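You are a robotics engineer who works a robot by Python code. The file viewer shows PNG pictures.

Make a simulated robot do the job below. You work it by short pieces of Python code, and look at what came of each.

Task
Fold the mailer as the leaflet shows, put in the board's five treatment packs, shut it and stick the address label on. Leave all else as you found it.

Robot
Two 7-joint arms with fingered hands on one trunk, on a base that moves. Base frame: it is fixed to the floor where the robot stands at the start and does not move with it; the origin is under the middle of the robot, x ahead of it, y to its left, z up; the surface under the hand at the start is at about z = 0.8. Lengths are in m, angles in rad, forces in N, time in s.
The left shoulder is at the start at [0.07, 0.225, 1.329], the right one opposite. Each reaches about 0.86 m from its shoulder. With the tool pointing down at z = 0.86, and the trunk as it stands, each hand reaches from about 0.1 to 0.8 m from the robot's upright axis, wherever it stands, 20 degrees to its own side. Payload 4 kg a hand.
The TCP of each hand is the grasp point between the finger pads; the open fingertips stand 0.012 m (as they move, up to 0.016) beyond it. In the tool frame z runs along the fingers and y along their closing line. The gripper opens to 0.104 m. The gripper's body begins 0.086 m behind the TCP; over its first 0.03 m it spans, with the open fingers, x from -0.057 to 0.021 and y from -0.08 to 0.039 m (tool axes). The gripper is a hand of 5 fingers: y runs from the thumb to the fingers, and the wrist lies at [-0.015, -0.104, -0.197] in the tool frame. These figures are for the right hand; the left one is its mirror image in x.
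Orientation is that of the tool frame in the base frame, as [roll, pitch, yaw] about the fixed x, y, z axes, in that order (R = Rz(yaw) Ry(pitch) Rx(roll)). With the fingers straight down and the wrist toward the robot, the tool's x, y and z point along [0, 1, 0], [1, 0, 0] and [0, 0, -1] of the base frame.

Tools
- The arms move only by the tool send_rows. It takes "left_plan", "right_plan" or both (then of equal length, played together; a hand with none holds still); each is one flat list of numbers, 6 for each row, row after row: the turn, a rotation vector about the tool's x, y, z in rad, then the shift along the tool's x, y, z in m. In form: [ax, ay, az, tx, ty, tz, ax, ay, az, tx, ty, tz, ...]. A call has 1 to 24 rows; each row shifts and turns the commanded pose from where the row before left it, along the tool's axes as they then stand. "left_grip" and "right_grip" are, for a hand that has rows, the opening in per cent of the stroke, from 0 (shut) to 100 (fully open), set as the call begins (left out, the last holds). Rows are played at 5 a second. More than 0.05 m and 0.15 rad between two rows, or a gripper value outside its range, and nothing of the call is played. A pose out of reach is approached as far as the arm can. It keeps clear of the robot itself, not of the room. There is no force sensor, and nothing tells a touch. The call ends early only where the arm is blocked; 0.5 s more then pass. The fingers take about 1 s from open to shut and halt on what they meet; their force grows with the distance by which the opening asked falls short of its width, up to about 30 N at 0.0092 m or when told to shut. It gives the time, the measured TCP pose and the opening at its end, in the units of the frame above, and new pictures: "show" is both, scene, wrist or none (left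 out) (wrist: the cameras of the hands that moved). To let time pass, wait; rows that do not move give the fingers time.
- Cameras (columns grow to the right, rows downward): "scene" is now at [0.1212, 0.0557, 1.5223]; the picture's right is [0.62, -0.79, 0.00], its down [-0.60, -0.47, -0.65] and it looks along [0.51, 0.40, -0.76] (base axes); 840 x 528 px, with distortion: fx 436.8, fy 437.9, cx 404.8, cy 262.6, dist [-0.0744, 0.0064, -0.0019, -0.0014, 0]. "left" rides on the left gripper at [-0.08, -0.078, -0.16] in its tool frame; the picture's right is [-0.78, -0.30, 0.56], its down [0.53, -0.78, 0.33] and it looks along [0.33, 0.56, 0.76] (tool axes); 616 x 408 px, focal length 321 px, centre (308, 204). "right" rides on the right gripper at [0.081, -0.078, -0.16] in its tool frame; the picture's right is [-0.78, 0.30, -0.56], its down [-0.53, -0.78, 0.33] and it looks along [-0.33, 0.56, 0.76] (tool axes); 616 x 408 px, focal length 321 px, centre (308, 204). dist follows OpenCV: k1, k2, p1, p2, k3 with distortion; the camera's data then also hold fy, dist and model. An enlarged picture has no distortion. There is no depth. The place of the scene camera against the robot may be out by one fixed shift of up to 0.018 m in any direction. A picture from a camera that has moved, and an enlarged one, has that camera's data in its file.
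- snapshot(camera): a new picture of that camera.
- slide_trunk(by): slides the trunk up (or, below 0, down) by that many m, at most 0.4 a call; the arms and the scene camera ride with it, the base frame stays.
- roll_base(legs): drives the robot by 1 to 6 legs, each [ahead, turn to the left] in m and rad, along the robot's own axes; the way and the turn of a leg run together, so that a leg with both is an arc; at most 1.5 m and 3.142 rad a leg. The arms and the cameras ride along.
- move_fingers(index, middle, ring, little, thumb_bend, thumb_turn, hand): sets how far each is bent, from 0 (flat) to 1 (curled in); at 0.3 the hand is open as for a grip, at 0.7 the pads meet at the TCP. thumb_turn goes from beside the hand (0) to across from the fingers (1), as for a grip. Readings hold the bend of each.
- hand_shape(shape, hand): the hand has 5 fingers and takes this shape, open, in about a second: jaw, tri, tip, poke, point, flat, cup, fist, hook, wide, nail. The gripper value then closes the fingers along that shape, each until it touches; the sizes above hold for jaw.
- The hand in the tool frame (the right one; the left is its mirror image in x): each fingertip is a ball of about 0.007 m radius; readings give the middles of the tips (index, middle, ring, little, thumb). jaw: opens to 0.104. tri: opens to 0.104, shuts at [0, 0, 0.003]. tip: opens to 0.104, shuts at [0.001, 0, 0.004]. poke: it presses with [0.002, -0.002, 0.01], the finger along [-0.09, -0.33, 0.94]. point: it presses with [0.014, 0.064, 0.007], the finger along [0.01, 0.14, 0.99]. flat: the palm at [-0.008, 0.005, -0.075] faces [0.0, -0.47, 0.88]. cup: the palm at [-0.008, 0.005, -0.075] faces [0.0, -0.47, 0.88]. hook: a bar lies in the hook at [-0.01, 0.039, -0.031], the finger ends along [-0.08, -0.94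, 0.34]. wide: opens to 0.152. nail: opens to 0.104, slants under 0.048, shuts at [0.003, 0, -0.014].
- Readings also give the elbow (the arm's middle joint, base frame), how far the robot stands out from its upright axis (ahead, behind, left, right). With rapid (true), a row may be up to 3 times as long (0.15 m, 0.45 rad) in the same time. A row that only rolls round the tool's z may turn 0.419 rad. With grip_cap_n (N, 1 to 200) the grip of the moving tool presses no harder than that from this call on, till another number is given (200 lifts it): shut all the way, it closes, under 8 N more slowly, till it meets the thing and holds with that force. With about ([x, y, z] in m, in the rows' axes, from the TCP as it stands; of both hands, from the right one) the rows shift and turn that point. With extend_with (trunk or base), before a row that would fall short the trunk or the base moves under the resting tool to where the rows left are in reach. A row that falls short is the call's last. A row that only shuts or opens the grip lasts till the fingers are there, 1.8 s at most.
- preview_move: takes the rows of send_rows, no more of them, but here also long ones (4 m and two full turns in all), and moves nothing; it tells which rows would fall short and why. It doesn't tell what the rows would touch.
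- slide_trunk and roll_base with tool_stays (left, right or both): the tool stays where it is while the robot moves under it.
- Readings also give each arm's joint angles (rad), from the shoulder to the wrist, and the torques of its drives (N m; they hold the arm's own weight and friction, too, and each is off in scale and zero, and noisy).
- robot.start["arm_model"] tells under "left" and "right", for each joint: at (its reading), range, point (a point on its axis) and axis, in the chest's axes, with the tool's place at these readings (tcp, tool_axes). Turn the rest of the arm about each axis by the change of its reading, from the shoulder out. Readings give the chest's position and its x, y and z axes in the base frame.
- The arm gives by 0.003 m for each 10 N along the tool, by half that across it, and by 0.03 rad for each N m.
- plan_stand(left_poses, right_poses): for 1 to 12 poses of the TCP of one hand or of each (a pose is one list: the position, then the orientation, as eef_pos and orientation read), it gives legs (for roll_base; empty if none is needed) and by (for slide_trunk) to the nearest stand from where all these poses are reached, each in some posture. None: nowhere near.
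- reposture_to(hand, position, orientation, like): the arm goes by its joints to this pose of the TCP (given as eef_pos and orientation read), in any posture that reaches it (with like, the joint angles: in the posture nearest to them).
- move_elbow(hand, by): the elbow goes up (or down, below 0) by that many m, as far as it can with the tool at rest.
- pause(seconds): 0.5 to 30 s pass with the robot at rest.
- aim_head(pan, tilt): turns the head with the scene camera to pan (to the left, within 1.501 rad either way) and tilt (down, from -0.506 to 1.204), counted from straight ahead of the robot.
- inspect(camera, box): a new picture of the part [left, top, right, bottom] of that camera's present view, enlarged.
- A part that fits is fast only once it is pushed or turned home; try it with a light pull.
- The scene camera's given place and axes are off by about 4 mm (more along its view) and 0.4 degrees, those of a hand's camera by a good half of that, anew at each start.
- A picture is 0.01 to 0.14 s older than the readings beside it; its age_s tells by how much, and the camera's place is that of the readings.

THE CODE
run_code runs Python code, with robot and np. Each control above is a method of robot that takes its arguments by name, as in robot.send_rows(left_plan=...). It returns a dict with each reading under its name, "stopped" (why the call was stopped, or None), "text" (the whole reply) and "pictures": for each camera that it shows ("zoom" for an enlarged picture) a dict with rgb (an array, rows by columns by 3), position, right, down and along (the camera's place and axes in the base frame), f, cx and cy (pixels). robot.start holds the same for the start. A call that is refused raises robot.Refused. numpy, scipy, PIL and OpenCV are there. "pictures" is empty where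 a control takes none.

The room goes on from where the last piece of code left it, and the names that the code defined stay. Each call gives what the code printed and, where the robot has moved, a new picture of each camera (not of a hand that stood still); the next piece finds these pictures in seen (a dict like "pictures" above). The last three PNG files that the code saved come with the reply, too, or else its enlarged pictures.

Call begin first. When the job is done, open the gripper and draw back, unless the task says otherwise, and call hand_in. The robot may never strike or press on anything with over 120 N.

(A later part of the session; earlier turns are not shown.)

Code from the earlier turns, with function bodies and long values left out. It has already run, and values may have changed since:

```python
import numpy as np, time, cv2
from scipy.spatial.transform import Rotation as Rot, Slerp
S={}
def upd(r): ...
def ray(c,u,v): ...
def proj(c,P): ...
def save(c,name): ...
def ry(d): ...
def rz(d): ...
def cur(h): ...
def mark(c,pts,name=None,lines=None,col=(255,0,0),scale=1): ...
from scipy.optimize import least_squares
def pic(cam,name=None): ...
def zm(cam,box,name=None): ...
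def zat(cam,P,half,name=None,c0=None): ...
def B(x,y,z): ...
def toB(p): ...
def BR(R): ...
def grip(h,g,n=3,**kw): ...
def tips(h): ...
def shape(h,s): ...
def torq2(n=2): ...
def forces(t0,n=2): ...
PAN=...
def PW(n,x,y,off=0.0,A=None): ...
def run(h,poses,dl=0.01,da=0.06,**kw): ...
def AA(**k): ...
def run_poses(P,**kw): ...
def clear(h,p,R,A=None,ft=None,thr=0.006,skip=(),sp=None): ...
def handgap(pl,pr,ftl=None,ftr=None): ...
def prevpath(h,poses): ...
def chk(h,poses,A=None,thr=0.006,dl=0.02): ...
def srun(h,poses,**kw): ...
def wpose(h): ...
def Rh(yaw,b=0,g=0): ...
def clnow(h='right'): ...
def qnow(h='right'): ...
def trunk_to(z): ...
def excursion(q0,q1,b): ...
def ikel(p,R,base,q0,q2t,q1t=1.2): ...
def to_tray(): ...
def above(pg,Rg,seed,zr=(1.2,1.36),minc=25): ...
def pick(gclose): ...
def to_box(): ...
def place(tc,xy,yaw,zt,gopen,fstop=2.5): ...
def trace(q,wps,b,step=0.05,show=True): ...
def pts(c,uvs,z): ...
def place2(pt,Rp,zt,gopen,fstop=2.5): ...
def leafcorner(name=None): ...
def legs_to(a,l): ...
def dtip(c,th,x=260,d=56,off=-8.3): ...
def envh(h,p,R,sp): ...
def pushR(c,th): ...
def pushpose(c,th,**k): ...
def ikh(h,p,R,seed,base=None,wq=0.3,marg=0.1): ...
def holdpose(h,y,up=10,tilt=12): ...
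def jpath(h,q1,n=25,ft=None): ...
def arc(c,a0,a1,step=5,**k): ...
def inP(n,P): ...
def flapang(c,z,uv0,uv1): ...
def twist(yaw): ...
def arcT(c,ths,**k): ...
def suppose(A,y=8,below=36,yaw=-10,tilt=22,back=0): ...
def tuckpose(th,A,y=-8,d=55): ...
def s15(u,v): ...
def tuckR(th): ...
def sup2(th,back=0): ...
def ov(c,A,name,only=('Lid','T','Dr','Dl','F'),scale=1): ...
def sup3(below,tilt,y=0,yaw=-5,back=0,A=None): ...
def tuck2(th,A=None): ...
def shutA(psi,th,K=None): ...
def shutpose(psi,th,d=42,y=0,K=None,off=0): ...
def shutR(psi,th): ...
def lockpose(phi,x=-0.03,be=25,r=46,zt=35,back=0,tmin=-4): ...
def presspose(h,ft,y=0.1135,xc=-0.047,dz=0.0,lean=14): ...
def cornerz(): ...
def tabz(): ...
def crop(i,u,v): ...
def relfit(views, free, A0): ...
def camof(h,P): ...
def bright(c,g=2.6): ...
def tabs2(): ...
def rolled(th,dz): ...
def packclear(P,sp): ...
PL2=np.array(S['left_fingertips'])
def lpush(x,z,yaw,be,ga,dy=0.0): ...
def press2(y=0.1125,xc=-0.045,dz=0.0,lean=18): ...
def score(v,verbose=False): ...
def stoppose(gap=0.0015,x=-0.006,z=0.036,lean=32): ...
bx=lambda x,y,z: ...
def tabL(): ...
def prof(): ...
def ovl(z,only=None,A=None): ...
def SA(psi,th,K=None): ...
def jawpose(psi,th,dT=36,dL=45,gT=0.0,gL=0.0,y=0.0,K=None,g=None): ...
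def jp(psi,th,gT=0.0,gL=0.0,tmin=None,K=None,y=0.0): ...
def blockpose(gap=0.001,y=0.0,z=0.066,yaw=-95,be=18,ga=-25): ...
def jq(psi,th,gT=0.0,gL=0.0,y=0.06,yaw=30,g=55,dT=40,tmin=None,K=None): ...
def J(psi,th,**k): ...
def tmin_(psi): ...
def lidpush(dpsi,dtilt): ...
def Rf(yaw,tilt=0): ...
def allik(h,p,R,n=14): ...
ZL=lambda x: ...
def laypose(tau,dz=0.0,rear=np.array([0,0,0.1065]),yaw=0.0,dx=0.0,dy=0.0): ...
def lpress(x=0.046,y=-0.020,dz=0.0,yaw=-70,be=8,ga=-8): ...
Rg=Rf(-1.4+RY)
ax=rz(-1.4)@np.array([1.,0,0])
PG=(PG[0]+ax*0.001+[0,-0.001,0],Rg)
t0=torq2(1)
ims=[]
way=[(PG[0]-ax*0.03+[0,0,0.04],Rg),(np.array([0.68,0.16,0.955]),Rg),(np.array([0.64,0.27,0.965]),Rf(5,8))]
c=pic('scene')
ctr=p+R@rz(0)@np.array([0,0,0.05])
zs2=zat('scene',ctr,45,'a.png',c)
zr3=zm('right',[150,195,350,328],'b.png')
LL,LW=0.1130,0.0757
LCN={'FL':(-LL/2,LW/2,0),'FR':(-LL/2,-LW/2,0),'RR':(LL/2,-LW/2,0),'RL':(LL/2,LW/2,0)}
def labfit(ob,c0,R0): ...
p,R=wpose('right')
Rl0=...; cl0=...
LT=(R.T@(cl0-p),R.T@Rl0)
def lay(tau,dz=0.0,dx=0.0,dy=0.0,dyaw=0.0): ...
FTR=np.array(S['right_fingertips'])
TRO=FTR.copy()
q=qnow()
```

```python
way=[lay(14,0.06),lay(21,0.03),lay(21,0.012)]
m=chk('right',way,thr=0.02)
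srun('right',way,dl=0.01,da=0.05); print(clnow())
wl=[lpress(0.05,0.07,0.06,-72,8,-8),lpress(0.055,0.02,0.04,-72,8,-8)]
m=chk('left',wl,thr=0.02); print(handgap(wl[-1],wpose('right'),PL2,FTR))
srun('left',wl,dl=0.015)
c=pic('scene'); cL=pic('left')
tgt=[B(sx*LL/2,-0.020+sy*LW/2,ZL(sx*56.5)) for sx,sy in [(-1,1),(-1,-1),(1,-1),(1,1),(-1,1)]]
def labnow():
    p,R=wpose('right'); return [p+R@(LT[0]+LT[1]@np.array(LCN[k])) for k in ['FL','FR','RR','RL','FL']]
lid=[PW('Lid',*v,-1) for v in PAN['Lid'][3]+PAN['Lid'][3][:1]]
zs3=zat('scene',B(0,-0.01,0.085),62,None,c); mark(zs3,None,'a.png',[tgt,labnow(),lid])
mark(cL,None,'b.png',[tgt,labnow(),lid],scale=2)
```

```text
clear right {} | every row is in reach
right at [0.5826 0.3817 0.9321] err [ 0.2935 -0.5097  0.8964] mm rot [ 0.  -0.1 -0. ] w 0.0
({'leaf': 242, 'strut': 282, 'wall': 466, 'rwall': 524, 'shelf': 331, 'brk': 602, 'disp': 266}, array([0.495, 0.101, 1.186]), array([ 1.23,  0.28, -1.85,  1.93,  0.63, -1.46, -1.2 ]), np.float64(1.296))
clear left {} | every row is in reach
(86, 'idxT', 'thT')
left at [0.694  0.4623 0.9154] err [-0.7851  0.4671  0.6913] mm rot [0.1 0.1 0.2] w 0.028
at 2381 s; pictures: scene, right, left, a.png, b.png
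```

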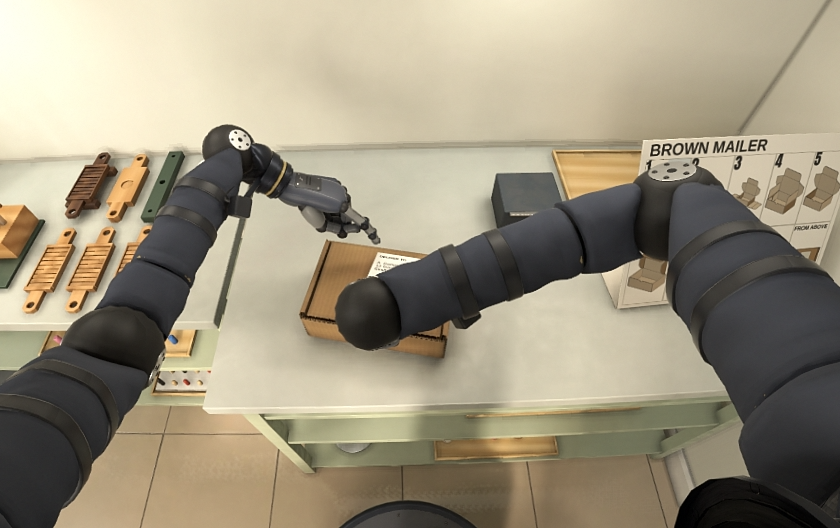

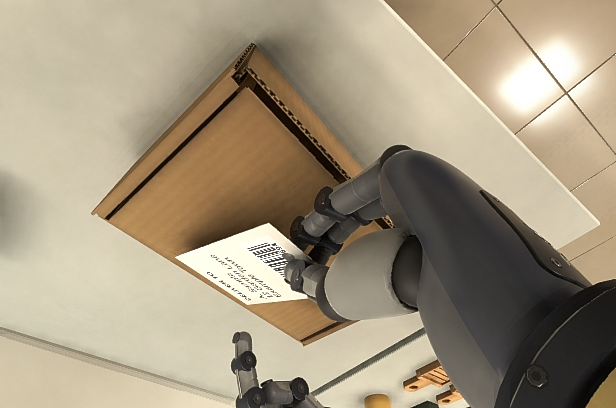

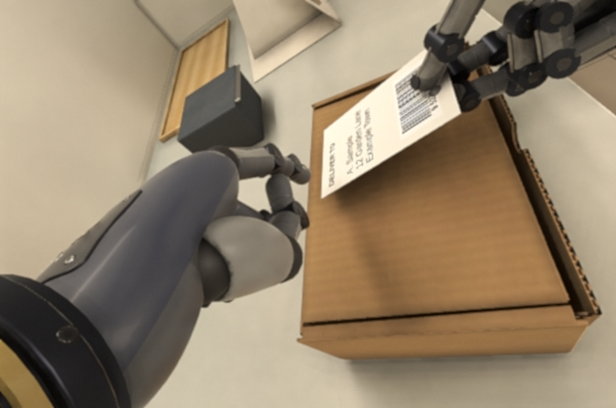

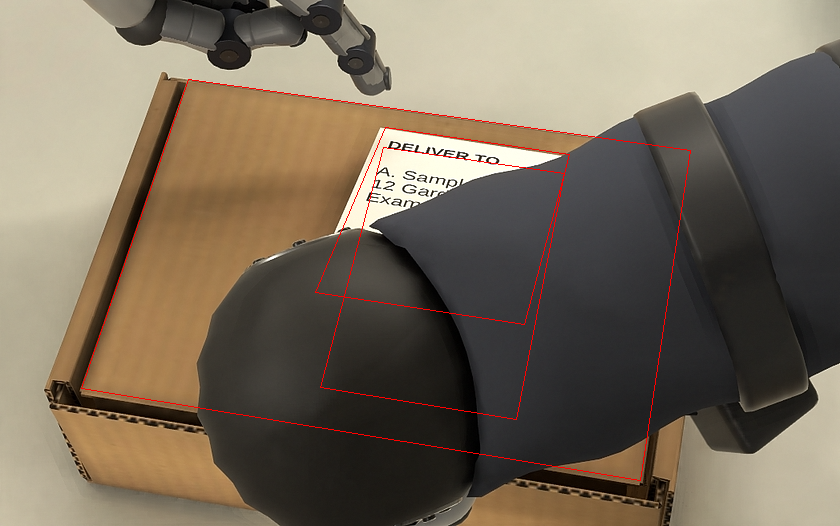

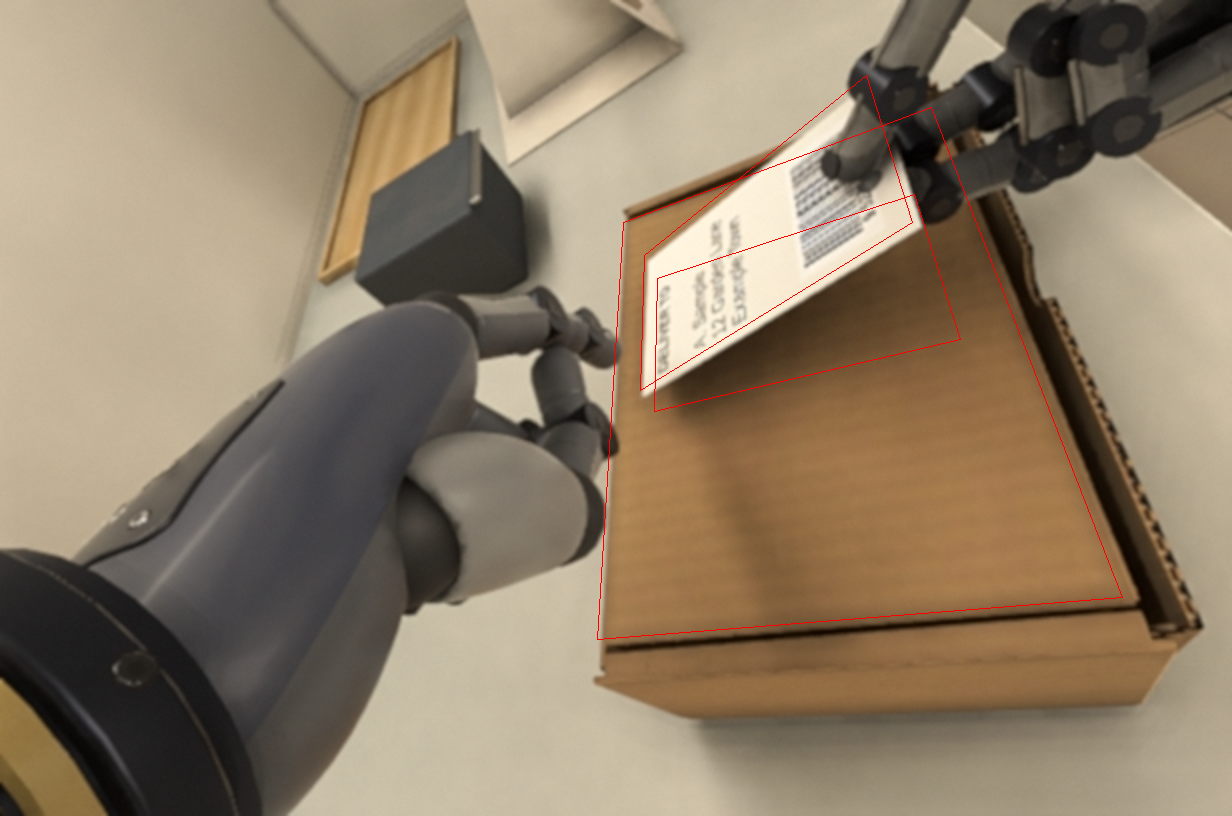

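```python
DY=-0.0015
srun('right',[lay(21,0.004,dy=DY),lay(21,-0.0008,dy=DY)],dl=0.002)
LP=lambda dz,x=0.0525,y=-0.020: lpress(x,y,dz,-72,8,-8)
srun('left',[LP(0.03),LP(0.010)],dl=0.008)
t0=torq2(2)
a=zm('left',[265,105,415,205])['rgb']
for dz in [0.005,0.002,0.0,-0.002,-0.004]:
    srun('left',[LP(dz)],dl=0.0015,verbose=False)
    f=forces(t0,1); print(dz,f,(toB(tips('left')[0])*1000).round(1))
    if f['left'][2]>4.0: break
b=zm('left',[265,105,415,205])['rgb']
save(np.hstack([a,b]),'a.png'); zm('right',[150,195,350,328],'b.png')
```

```text
right at [0.5822 0.3802 0.9184] err [ 0.2121 -0.4914 -0.0036] mm rot [ 0.  -0.1 -0. ] w 0.0
left at [0.6815 0.4231 0.8869] err [-1.5323 -0.4213  2.2567] mm rot [0.1 0.1 0.2] w 0.028
0.005 {'left': array([0.1, 0.1, 0.2]), 'right': array([-1. , -0.6,  1.3])} [ 51.3 -20.3  90.7]
0.002 {'left': array([0.1, 0.1, 0.3]), 'right': array([-0.9, -0.4,  1.1])} [ 51.8 -21.   88.9]
0.0 {'left': array([0.4, 0.5, 2.9]), 'right': array([ 0.1, -0.2, -0.4])} [ 52.6 -20.9  85.4]
-0.002 {'left': array([0.5, 0.6, 4.1]), 'right': array([ 0. , -0.8, -0. ])} [ 52.7 -20.8  86.4]
at 2391 s; pictures: scene, right, left, a.png, b.png
```

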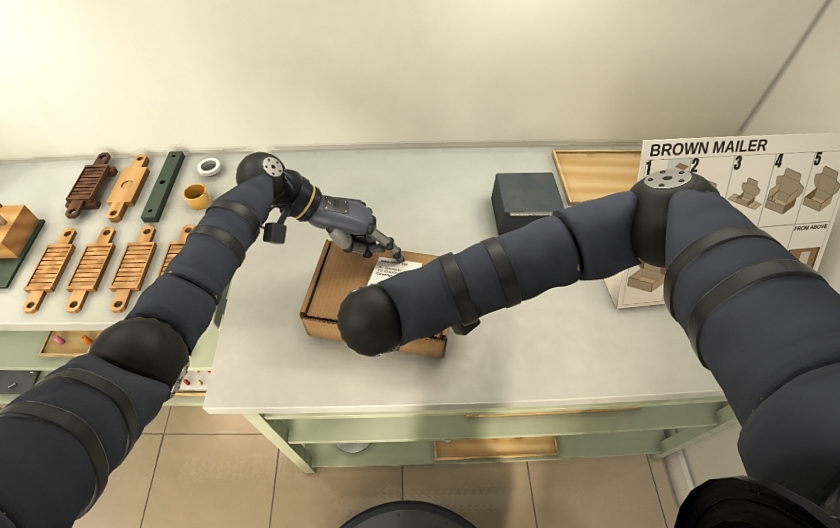

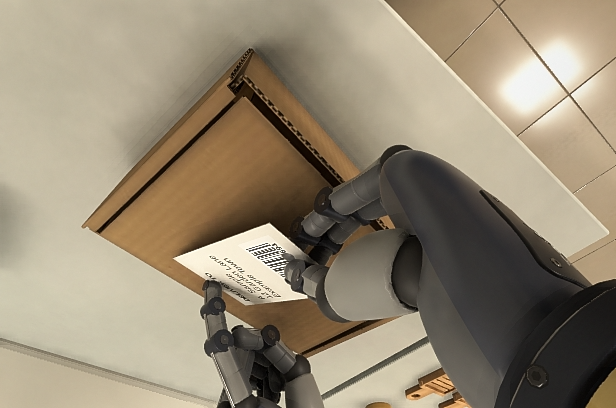

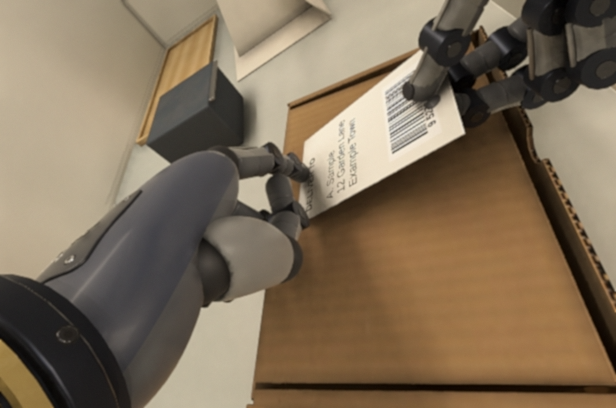

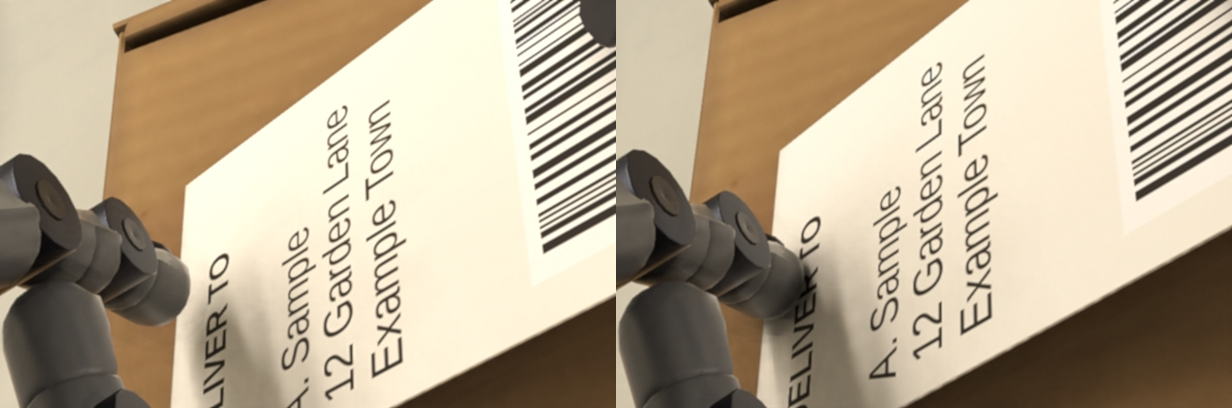

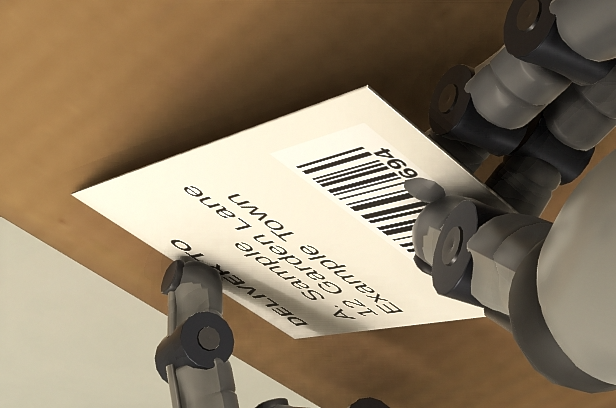

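```python
srun('left',[LP(0.007),LP(0.008,x=0.047),LP(0.003,x=0.047)],dl=0.002,verbose=False)
for dz in [0.001,-0.001,-0.003]:
    srun('left',[LP(dz,x=0.047)],dl=0.0015,verbose=False)
    f=forces(t0,1); print(dz,f,(toB(tips('left')[0])*1000).round(1))
    if f['left'][2]>4.0: break
a=zm('left',[265,30,495,220])['rgb']
grip('right',8,5)
print(S['right_gripper_width'],forces(t0,1))
b=zm('left',[265,30,495,220])['rgb']
save(np.hstack([a,b]),'a.png'); zm('right',[150,195,350,328],'b.png')
```

```text
0.001 {'left': array([0.2, 0.5, 3.8]), 'right': array([-0.4, -0.6, -0.1])} [ 46.4 -20.9  89.6]
-0.001 {'left': array([0.2, 1.1, 5.4]), 'right': array([ 0. , -1.2, -1.3])} [ 46.9 -20.1  89.8]
0.0047 {'left': array([0.1, 1. , 5. ]), 'right': array([-0.7, -0.2,  0.4])}
at 2398 s; pictures: scene, right, left, a.png, b.png
```

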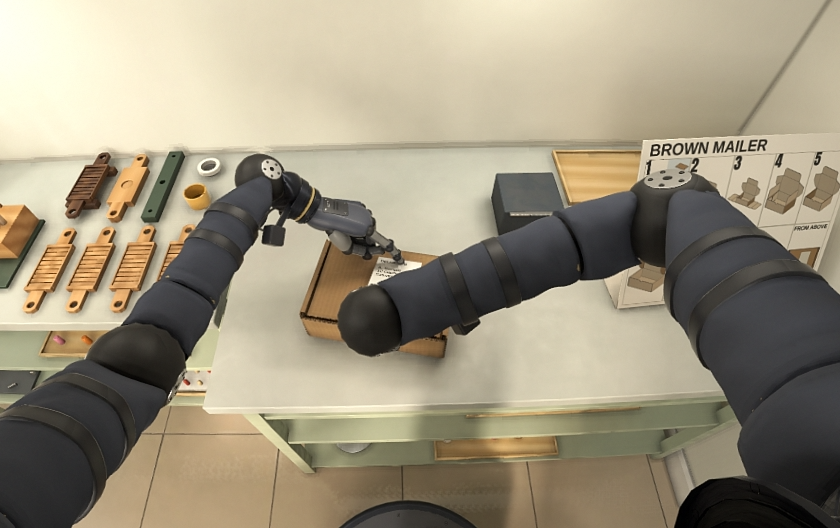

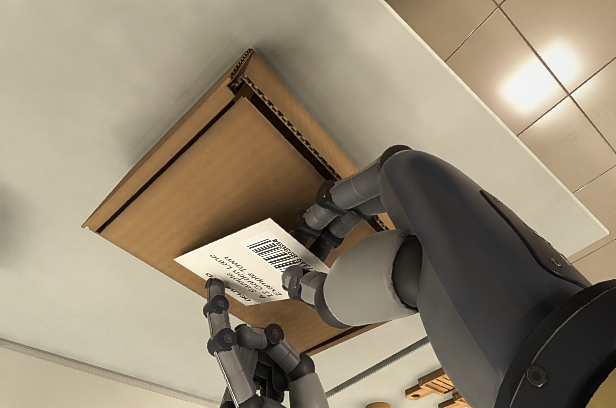

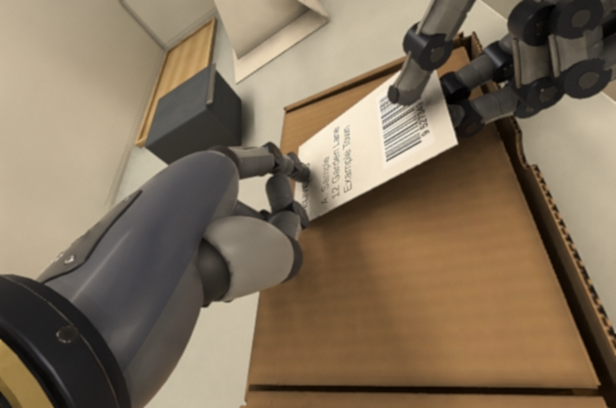

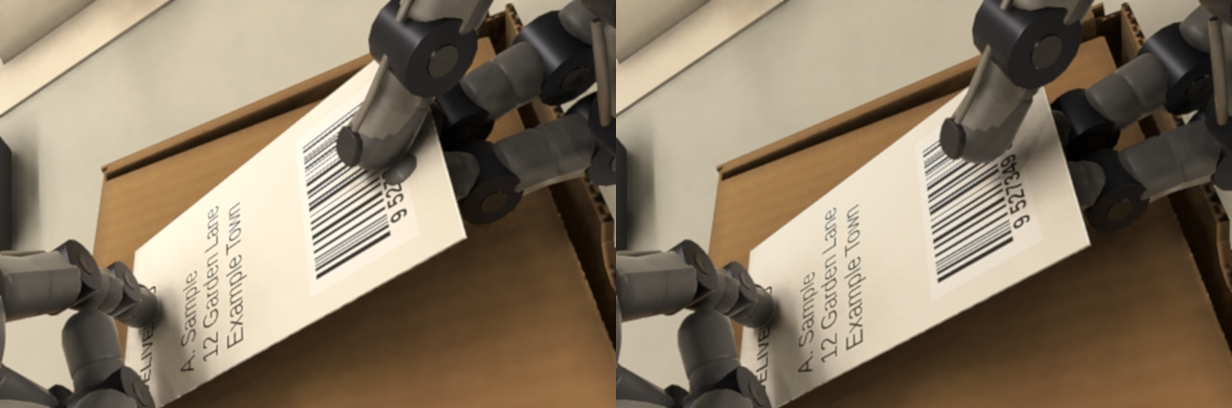

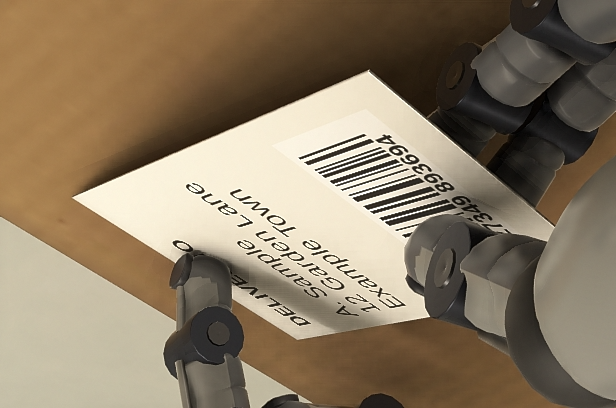

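```python
p,R=cur('right'); pl,Rl_=cur('left')
n=20
rp_=[(p+bx(-0.040*k/n,0,0),R) for k in range(1,n+1)]
lp_=[(pl+np.array([0,0,-0.003*min(1,k/12)]),Rl_) for k in range(1,n+1)]
print(chk('right',rp_[-1:],thr=0.008))
run_poses({'right':rp_,'left':lp_})
print(forces(t0,1))
cL=pic('left'); cr=pic('right')
mark(cr,None,'a.png',[tgt,lid],scale=2)
```

```text
clear right {} | every row is in reach
99
right at [0.5423 0.391  0.92  ] err [-0.724   1.0007  1.5964] mm rot [ 0.  -0.1 -0. ] w 0.0085
left at [0.6755 0.4238 0.8736] err [-2.2002 -0.9518  3.1007] mm rot [-0.1  0.1  0.3] w 0.0286
{'left': array([0. , 0.3, 3.4]), 'right': array([0.5, 0.2, 0.3])}
at 2403 s; pictures: scene, right, left, a.png
```

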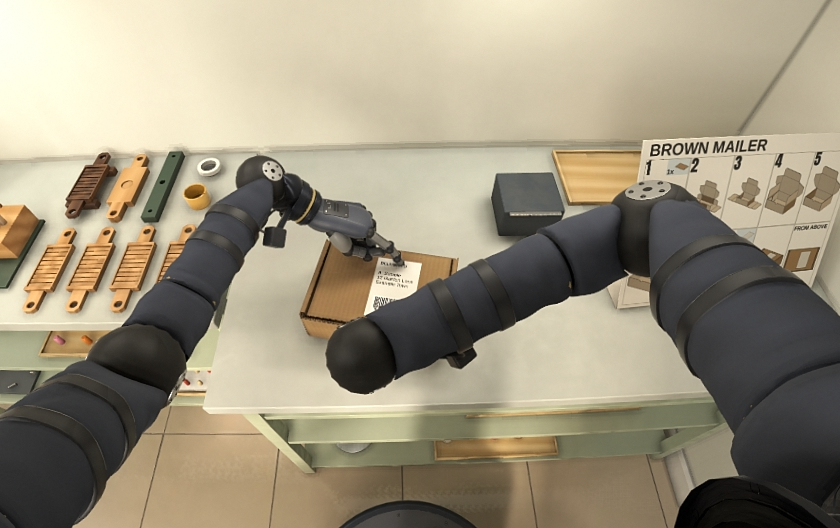

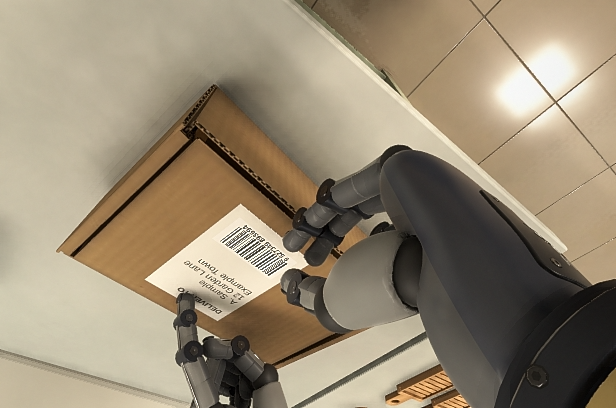

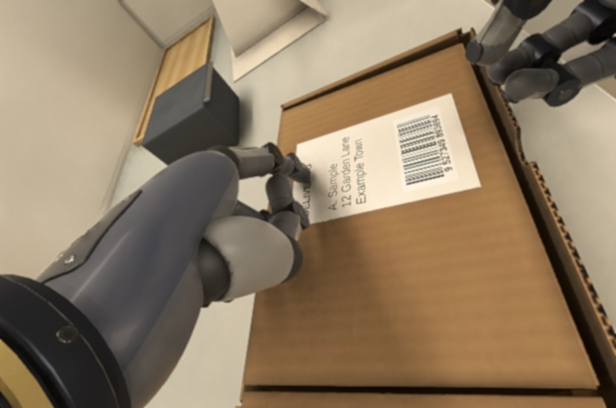

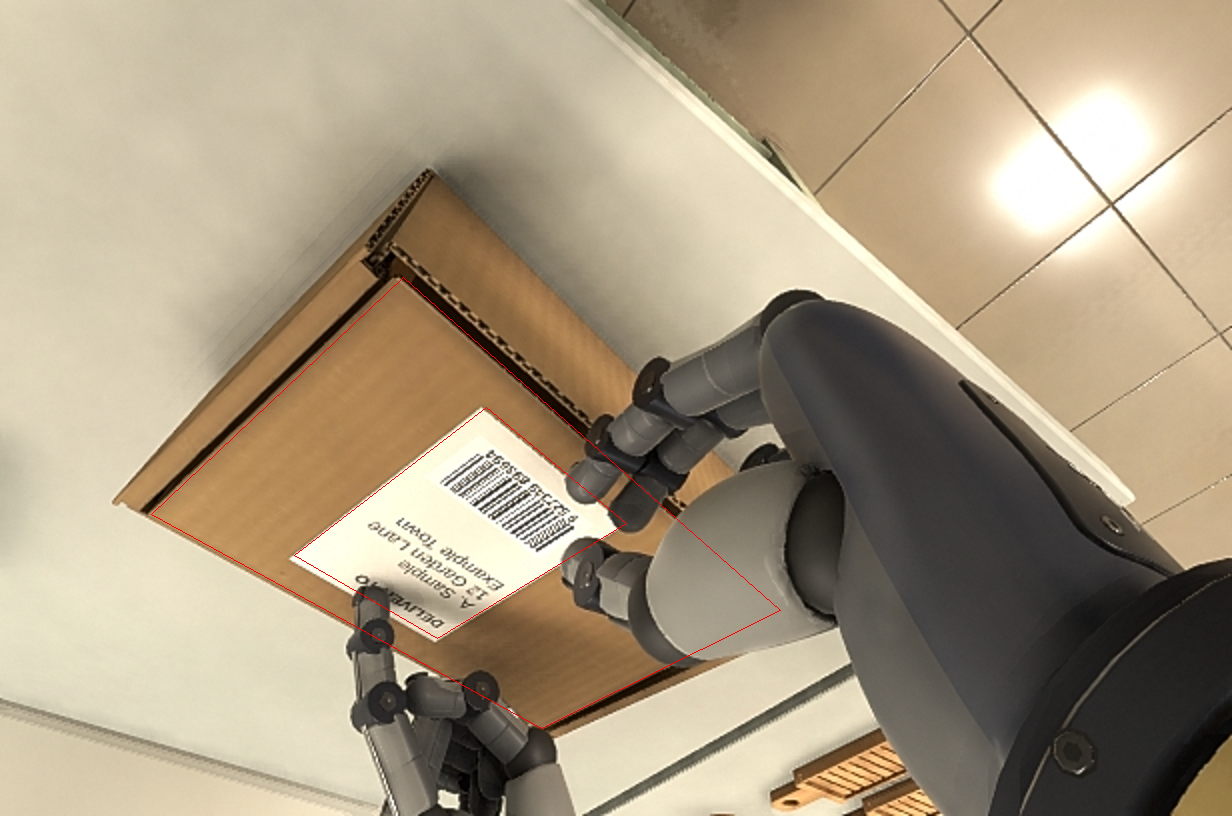

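```python
p,R=cur('right')
way=[(p+[0,0,0.03],R),(np.array([0.58,0.19,0.97]),Rf(15,18))]
m=chk('right',way,thr=0.02)
srun('right',way,dl=0.015,da=0.08); print(clnow())
t0=torq2(1); 
srun('left',[LP(-0.0085,x=0.047)],dl=0.002,verbose=False); print(forces(t0,2)['left'])
srun('left',[LP(0.009,x=0.047),LP(0.009,x=0.0),LP(0.005,x=0.0)],dl=0.005,verbose=False)
t0=torq2(1)
srun('left',[LP(-0.007,x=0.0)],dl=0.002,verbose=False); print(forces(t0,3)['left'],(toB(tips('left')[0])*1000).round(1))
srun('left',[LP(0.009,x=0.0)],dl=0.004,verbose=False)
c=pic('scene'); zs3=zat('scene',B(0,-0.01,0.085),62,None,c); mark(zs3,None,'a.png',[tgt,lid])
```

```text
clear right {} | every row is in reach
right at [0.5795 0.1902 0.9713] err [-0.491  0.232  1.3  ] mm rot [0.1 0.2 0.2] w 0.0085
({'leaf': 222, 'strut': 280, 'wall': 467, 'rwall': 315, 'shelf': 402, 'brk': 567, 'disp': 178}, array([ 0.38 , -0.111,  1.266]), array([ 1.43,  1.04, -2.13,  2.33,  0.35, -1.02, -1.61]), np.float64(1.302))
[-0.3  1.7  5.4]
[0.  1.4 5.8] [  0.9 -20.5  83.7]
at 2418 s; pictures: scene, right, left, a.png
```

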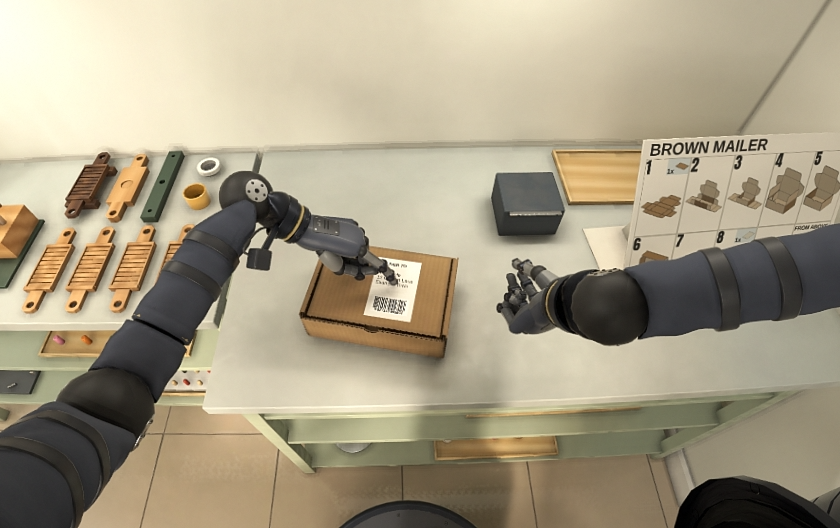

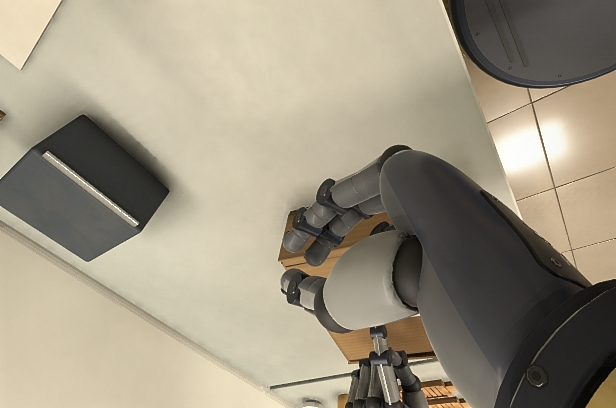

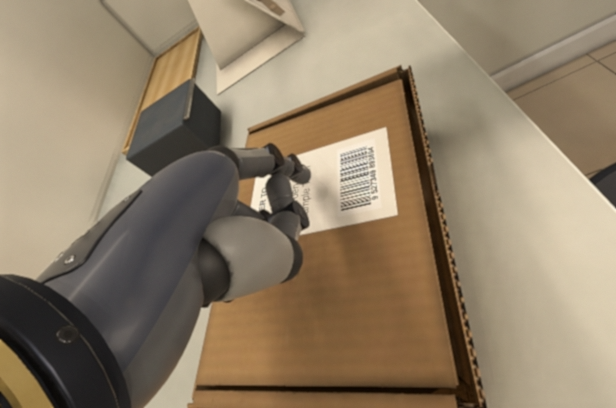

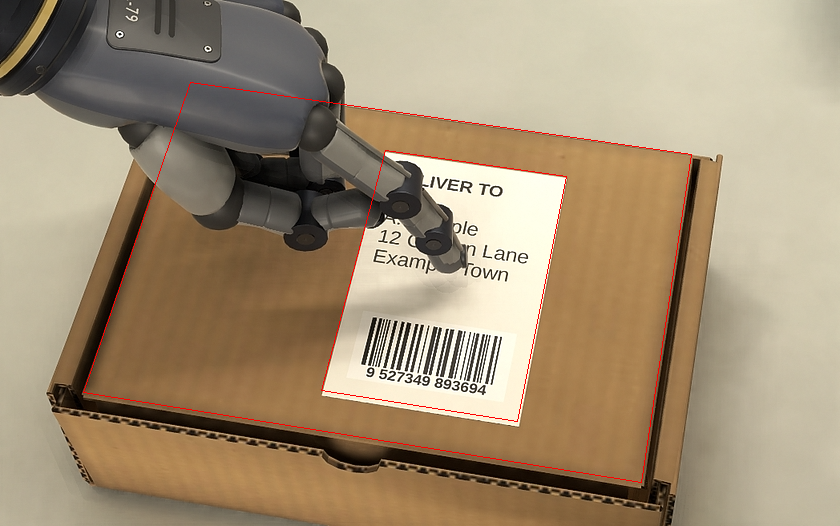

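```python
pts=[]
for i,x in enumerate([0.048,0.024,0.0,-0.024,-0.048]):
    ys=[0.009,-0.020,-0.049]
    for y in (ys if i%2==0 else ys[::-1]): pts.append((x,y))
print(prevpath('left',[LP(0.008,x,y) for x,y in pts]))
for x,y in pts:
    run('left',[LP(0.008,x,y)],dl=0.012,verbose=False)
    t0=torq2(1)
    run('left',[LP(0.002,x,y)],dl=0.003,verbose=False) if 0 else None
    run('left',[LP(-0.0095,x,y)],dl=0.003,verbose=False)
    f=forces(t0,2)['left']; print((x,y),f,(toB(tips('left')[0])*1000).round(1))
    run('left',[LP(0.008,x,y)],dl=0.006,verbose=False)
c=pic('scene'); zs3=zat('scene',B(0,-0.01,0.085),62,None,c); mark(zs3,None,'a.png',[tgt,lid])
```

```text
every row is in reach
(0.048, 0.009) [0.1 2.1 8.3] [46.9  8.4 86.2]
(0.048, -0.02) [0.1 1.9 8.6] [ 48.9 -21.9  85.8]
(0.048, -0.049) [0.2 2.3 9.2] [ 48.7 -50.9  84.6]
(0.024, -0.049) [0.5 1.8 9.5] [ 24.1 -50.9  83.2]
(0.024, -0.02) [ 0.1  2.4 10.4] [ 22.6 -23.8  82.2]
(0.024, 0.009) [0.3 2.3 9.8] [24.2  6.6 84.3]
(0.0, 0.009) [ 0.1  2.8 10.8] [-0.6  5.8 83.3]
(0.0, -0.02) [-0.   2.6 10.3] [  0.2 -21.7  82.1]
(0.0, -0.049) [ 0.5  3.  11.7] [ -0.9 -51.7  83.2]
(-0.024, -0.049) [ 0.6  2.3 10.8] [-25.6 -51.7  81.4]
(-0.024, -0.02) [ 0.1  2.5 11.1] [-25.3 -21.1  81.4]
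(-0.024, 0.009) [-0.1  2.8 11.8] [-23.9   8.   83.1]
(-0.048, 0.009) [ 0.1  2.5 11.1] [-51.    6.2  82. ]
(-0.048, -0.02) [ 0.1  3.6 13. ] [-48.5 -22.4  83.1]
(-0.048, -0.049) [-0.   3.4 12.7] [-49.7 -52.1  81.2]
at 2493 s; pictures: scene, left, a.png
```

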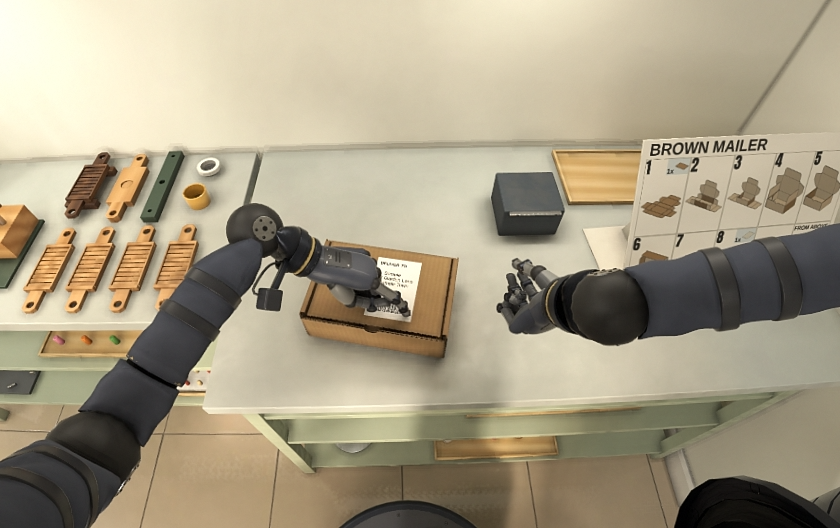

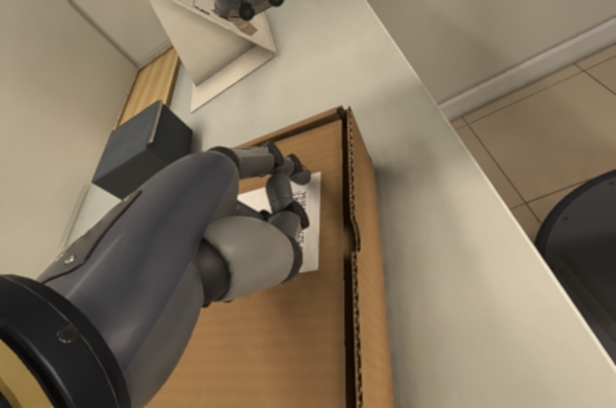

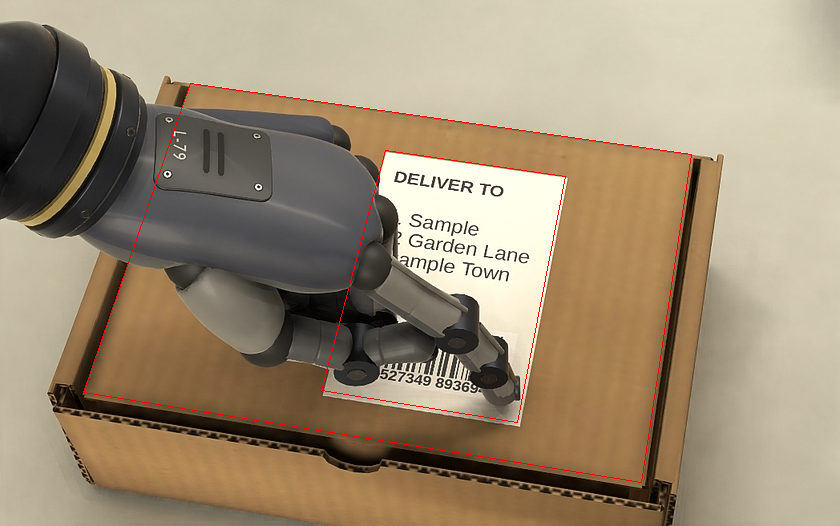

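```python
run('left',[LP(0.008,0.0,-0.040)],dl=0.012,verbose=False)
ref=zat('scene',B(0,-0.01,0.085),62,None,c)
t0=torq2(1)
run('left',[LP(-0.006,0.0,-0.040)],dl=0.003,verbose=False); print(forces(t0,1)['left'])
run('left',[LP(-0.006,0.0,-0.020)],dl=0.002,verbose=False); print(forces(t0,1)['left'],(toB(tips('left')[0])*1000).round(1))
run('left',[LP(0.012,0.0,-0.020)],dl=0.004,verbose=False)
run('left',[LP(0.06,0.0,0.10)],dl=0.015,verbose=False)
c=pic('scene'); zs3=zat('scene',B(0,-0.0,0.075),68,None,c); mark(zs3,None,'a.png',[tgt,lid])
```

```text
[0.4 2.  8.7]
[-0.4 -1.8  2.1] [ -0.5 -31.2  83.6]
at 2503 s; pictures: scene, left, a.png
```

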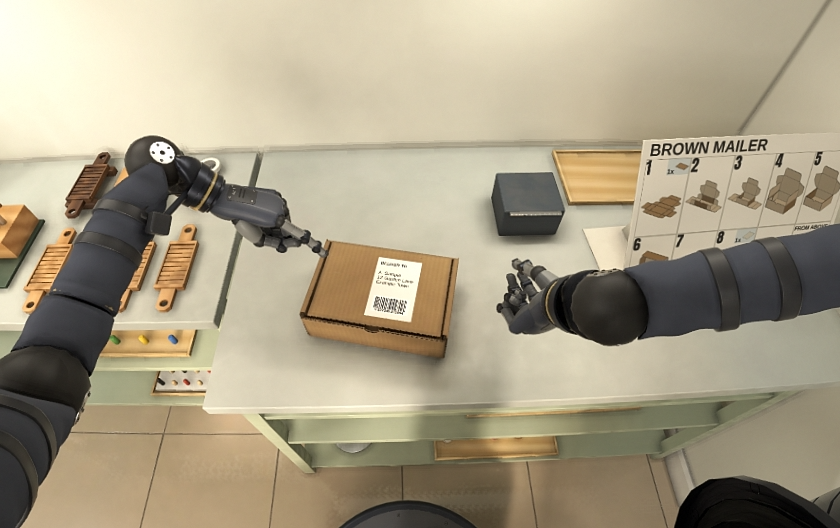

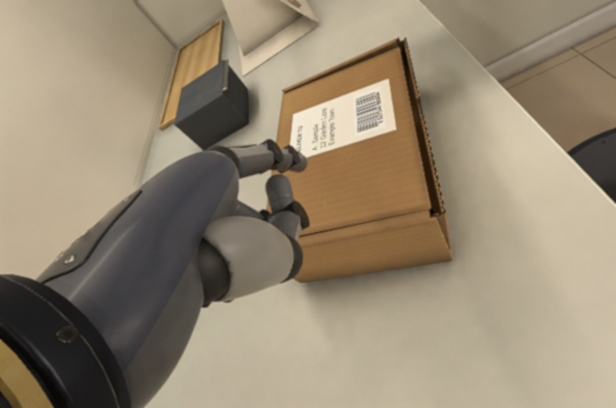

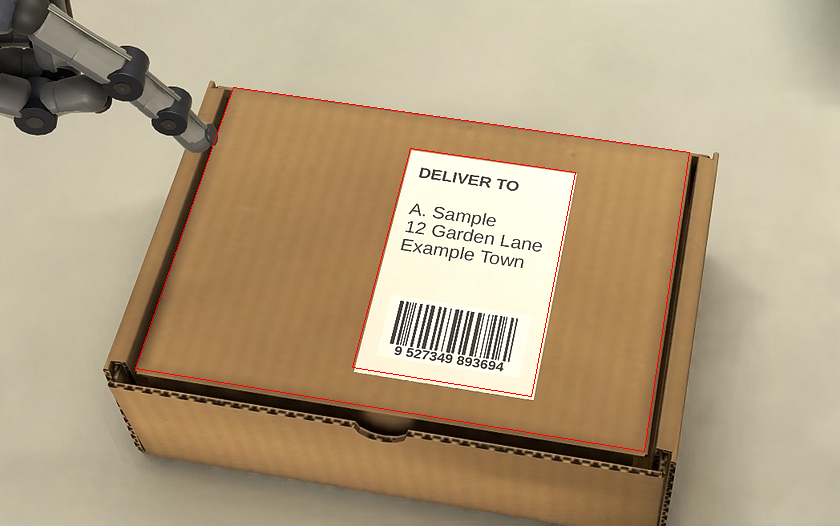

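```python
def gcheck(side):
    s=1 if side=='l' else -1; cL=pic('left'); u,v=proj(cL,B(-0.075,s*0.113,0.075))[0]
    pz=zm('left',[u-24,v-16,u+24,v+16])
    for G in [65,70,75,80,85]:
        A=AA(**{'O'+side:90,'G'+side:G}); d=proj(pz,[PW('G'+side,-74,s*203,-1,A),PW('G'+side,-74,s*197,-1,A)]); print(side,G,(d[0]-d[1]).round(0))
    return bright(pz,1.5)
a=gcheck('l')
Pv=lpress(-0.01,-0.09,0.045,-60,5,-5); print(chk('left',[Pv],thr=0.03),handgap(Pv,wpose('right'),PL2,None))
srun('left',[Pv],dl=0.015)
b=gcheck('r')
save(np.hstack([a,b]),'a.png')
c=pic('scene'); save(np.hstack([zat('scene',B(-0.075,0.113,0.06),16,None,c)['rgb'],zat('scene',B(-0.075,-0.113,0.06),16,None,c)['rgb']]),'b.png')
```

```text
l 65 [ -25. -105.]
l 70 [ -24. -104.]
l 75 [ -22. -101.]
l 80 [-21. -99.]
l 85 [-19. -95.]
clear left {} | every row is in reach
99 (94, 'idx2', 'midT')
left at [0.5894 0.3688 0.9191] err [-3.1498 -2.2265 -2.9451] mm rot [-0.1  0.   0.1] w 0.0317
r 65 [-19.  57.]
r 70 [-17.  64.]
r 75 [-14.  71.]
r 80 [-12.  78.]
r 85 [-10.  83.]
at 2506 s; pictures: scene, left, a.png, b.png
```

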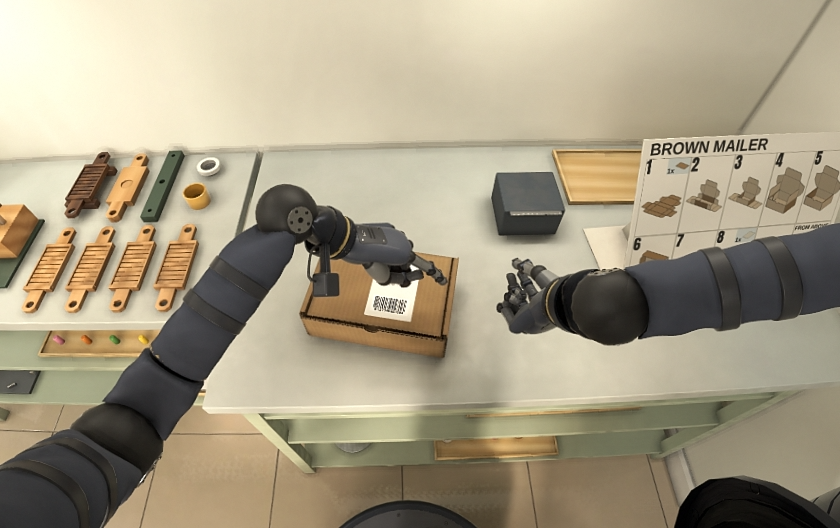

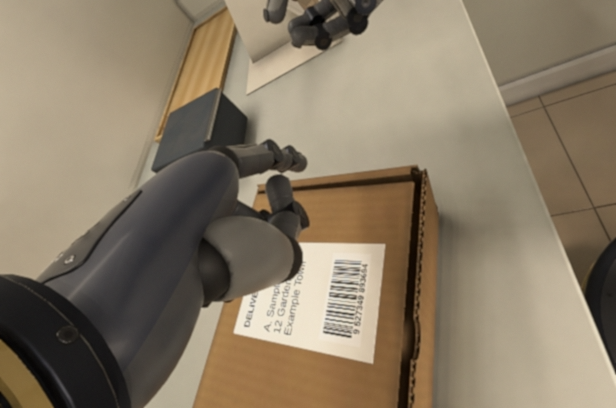

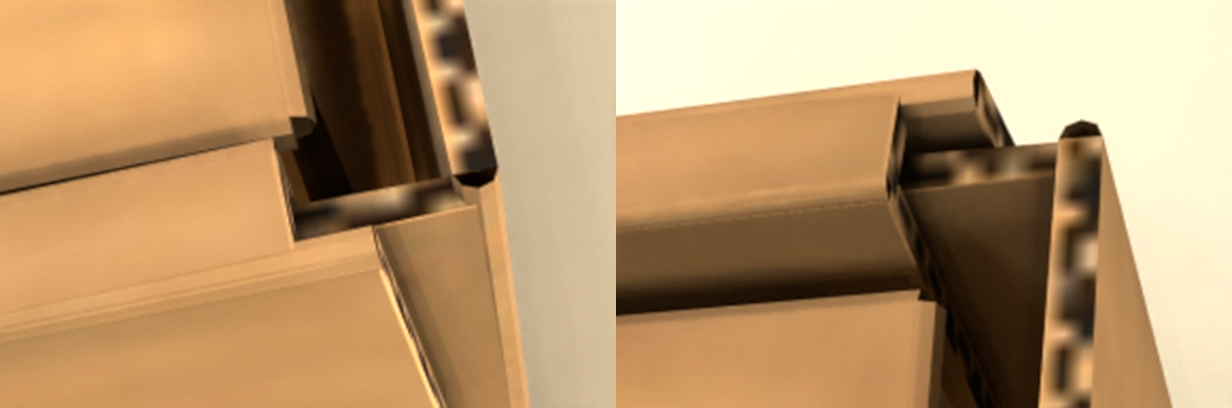

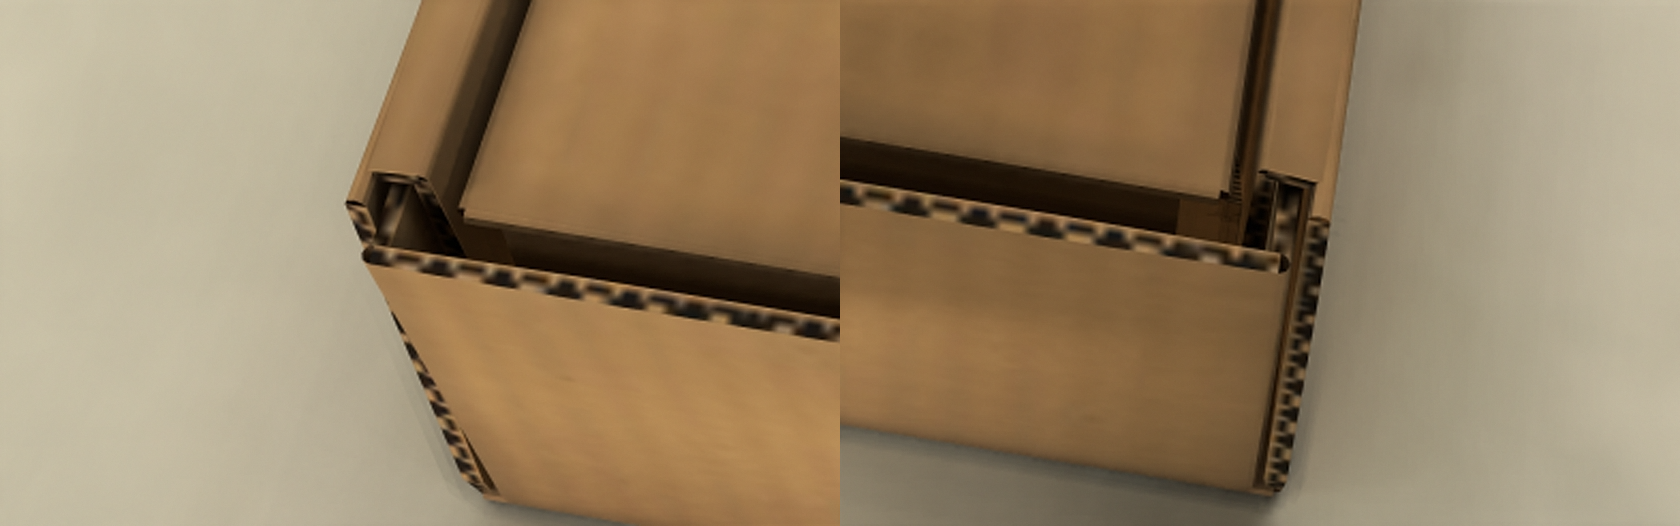

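```python
p,R=cur('left')
wl=[(p+[0,0.03,0.06],R),(np.array([0.56,0.60,1.03]),Rh(-45,0,-20))]
m=chk('left',wl,thr=0.03); srun('left',wl,dl=0.02,da=0.1)
shape('left','jaw')
Pr=(np.array([0.60,0.13,1.03]),Rf(12,10)); m=chk('right',[Pr],thr=0.03); srun('right',[Pr],dl=0.02,da=0.1)
shape('right','jaw'); print(clnow()[0],S['left_gripper_width'],S['right_gripper_width'])
c=pic('scene'); r0=zat('scene',B(0,0,0.06),68,None,c)
upd(robot.pause(seconds=30)); upd(robot.pause(seconds=15))
c=pic('scene'); r1=zat('scene',B(0,0,0.06),68,'a.png',c)
d=cv2.absdiff(cv2.GaussianBlur(r0['rgb'],(0,0),1.5),cv2.GaussianBlur(r1['rgb'],(0,0),1.5)); print('change over 45 s',d.mean().round(2),d.max())
print('label pinch-free z:',wpose('left')[0],wpose('right')[0])
```

```text
clear left {} | every row is in reach
left at [0.5587 0.5968 1.0289] err [-1.2701 -3.1818 -1.1   ] mm rot [-0.  -0.1  0. ] w 0.0317
clear right {} | every row is in reach
right at [0.5992 0.1291 1.0299] err [-0.7715 -0.8854 -0.1   ] mm rot [0.2 0.1 0.3] w 0.0085
{'leaf': 165, 'strut': 228, 'wall': 440, 'rwall': 272, 'shelf': 368, 'brk': 611, 'disp': 172} 0.1036 0.0988
change over 45 s 0.32 7
label pinch-free z: [0.5587 0.5966 1.0288] [0.5993 0.1296 1.0296]
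at 2558 s; pictures: scene, right, left, a.png
```

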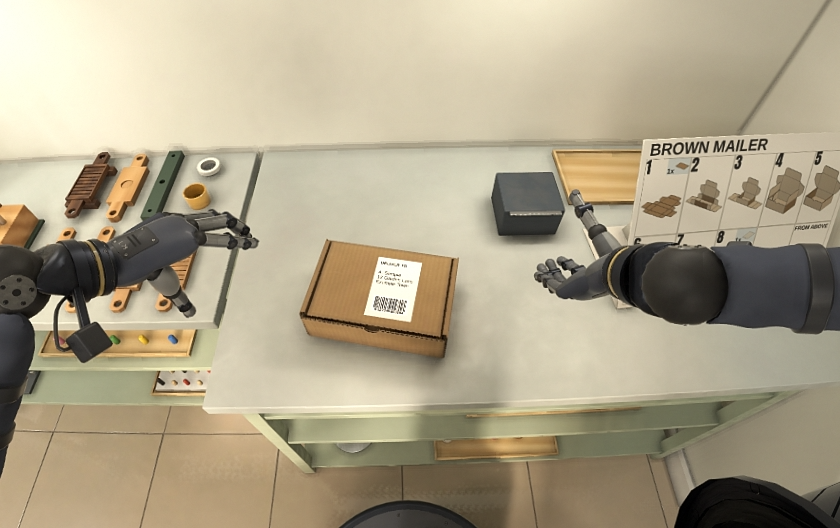

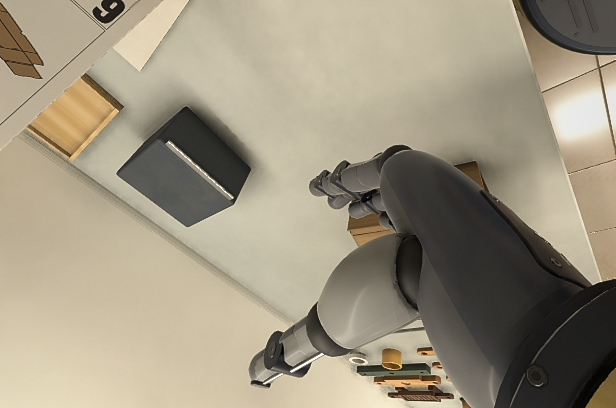

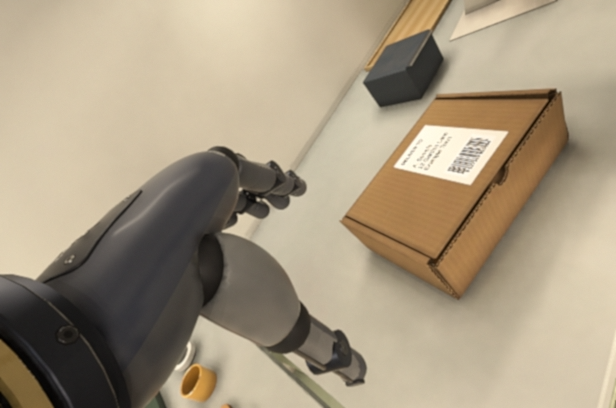

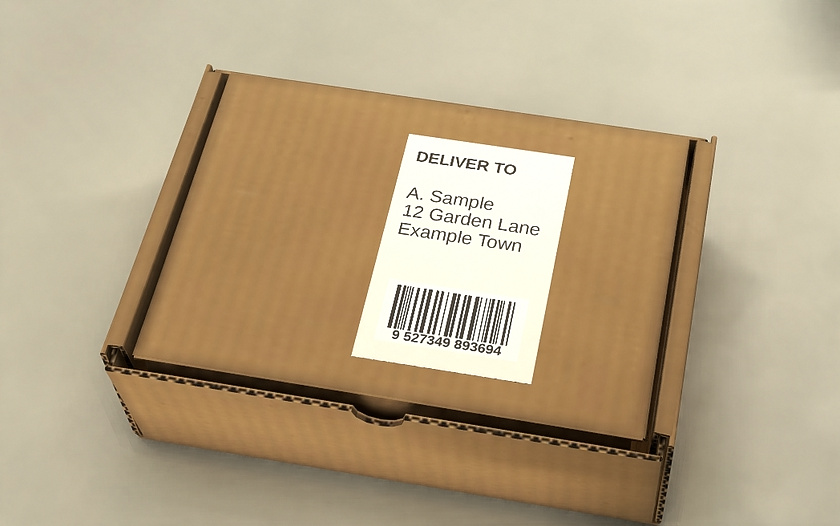

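Request:
hand_in()

```text
Handed in.
```

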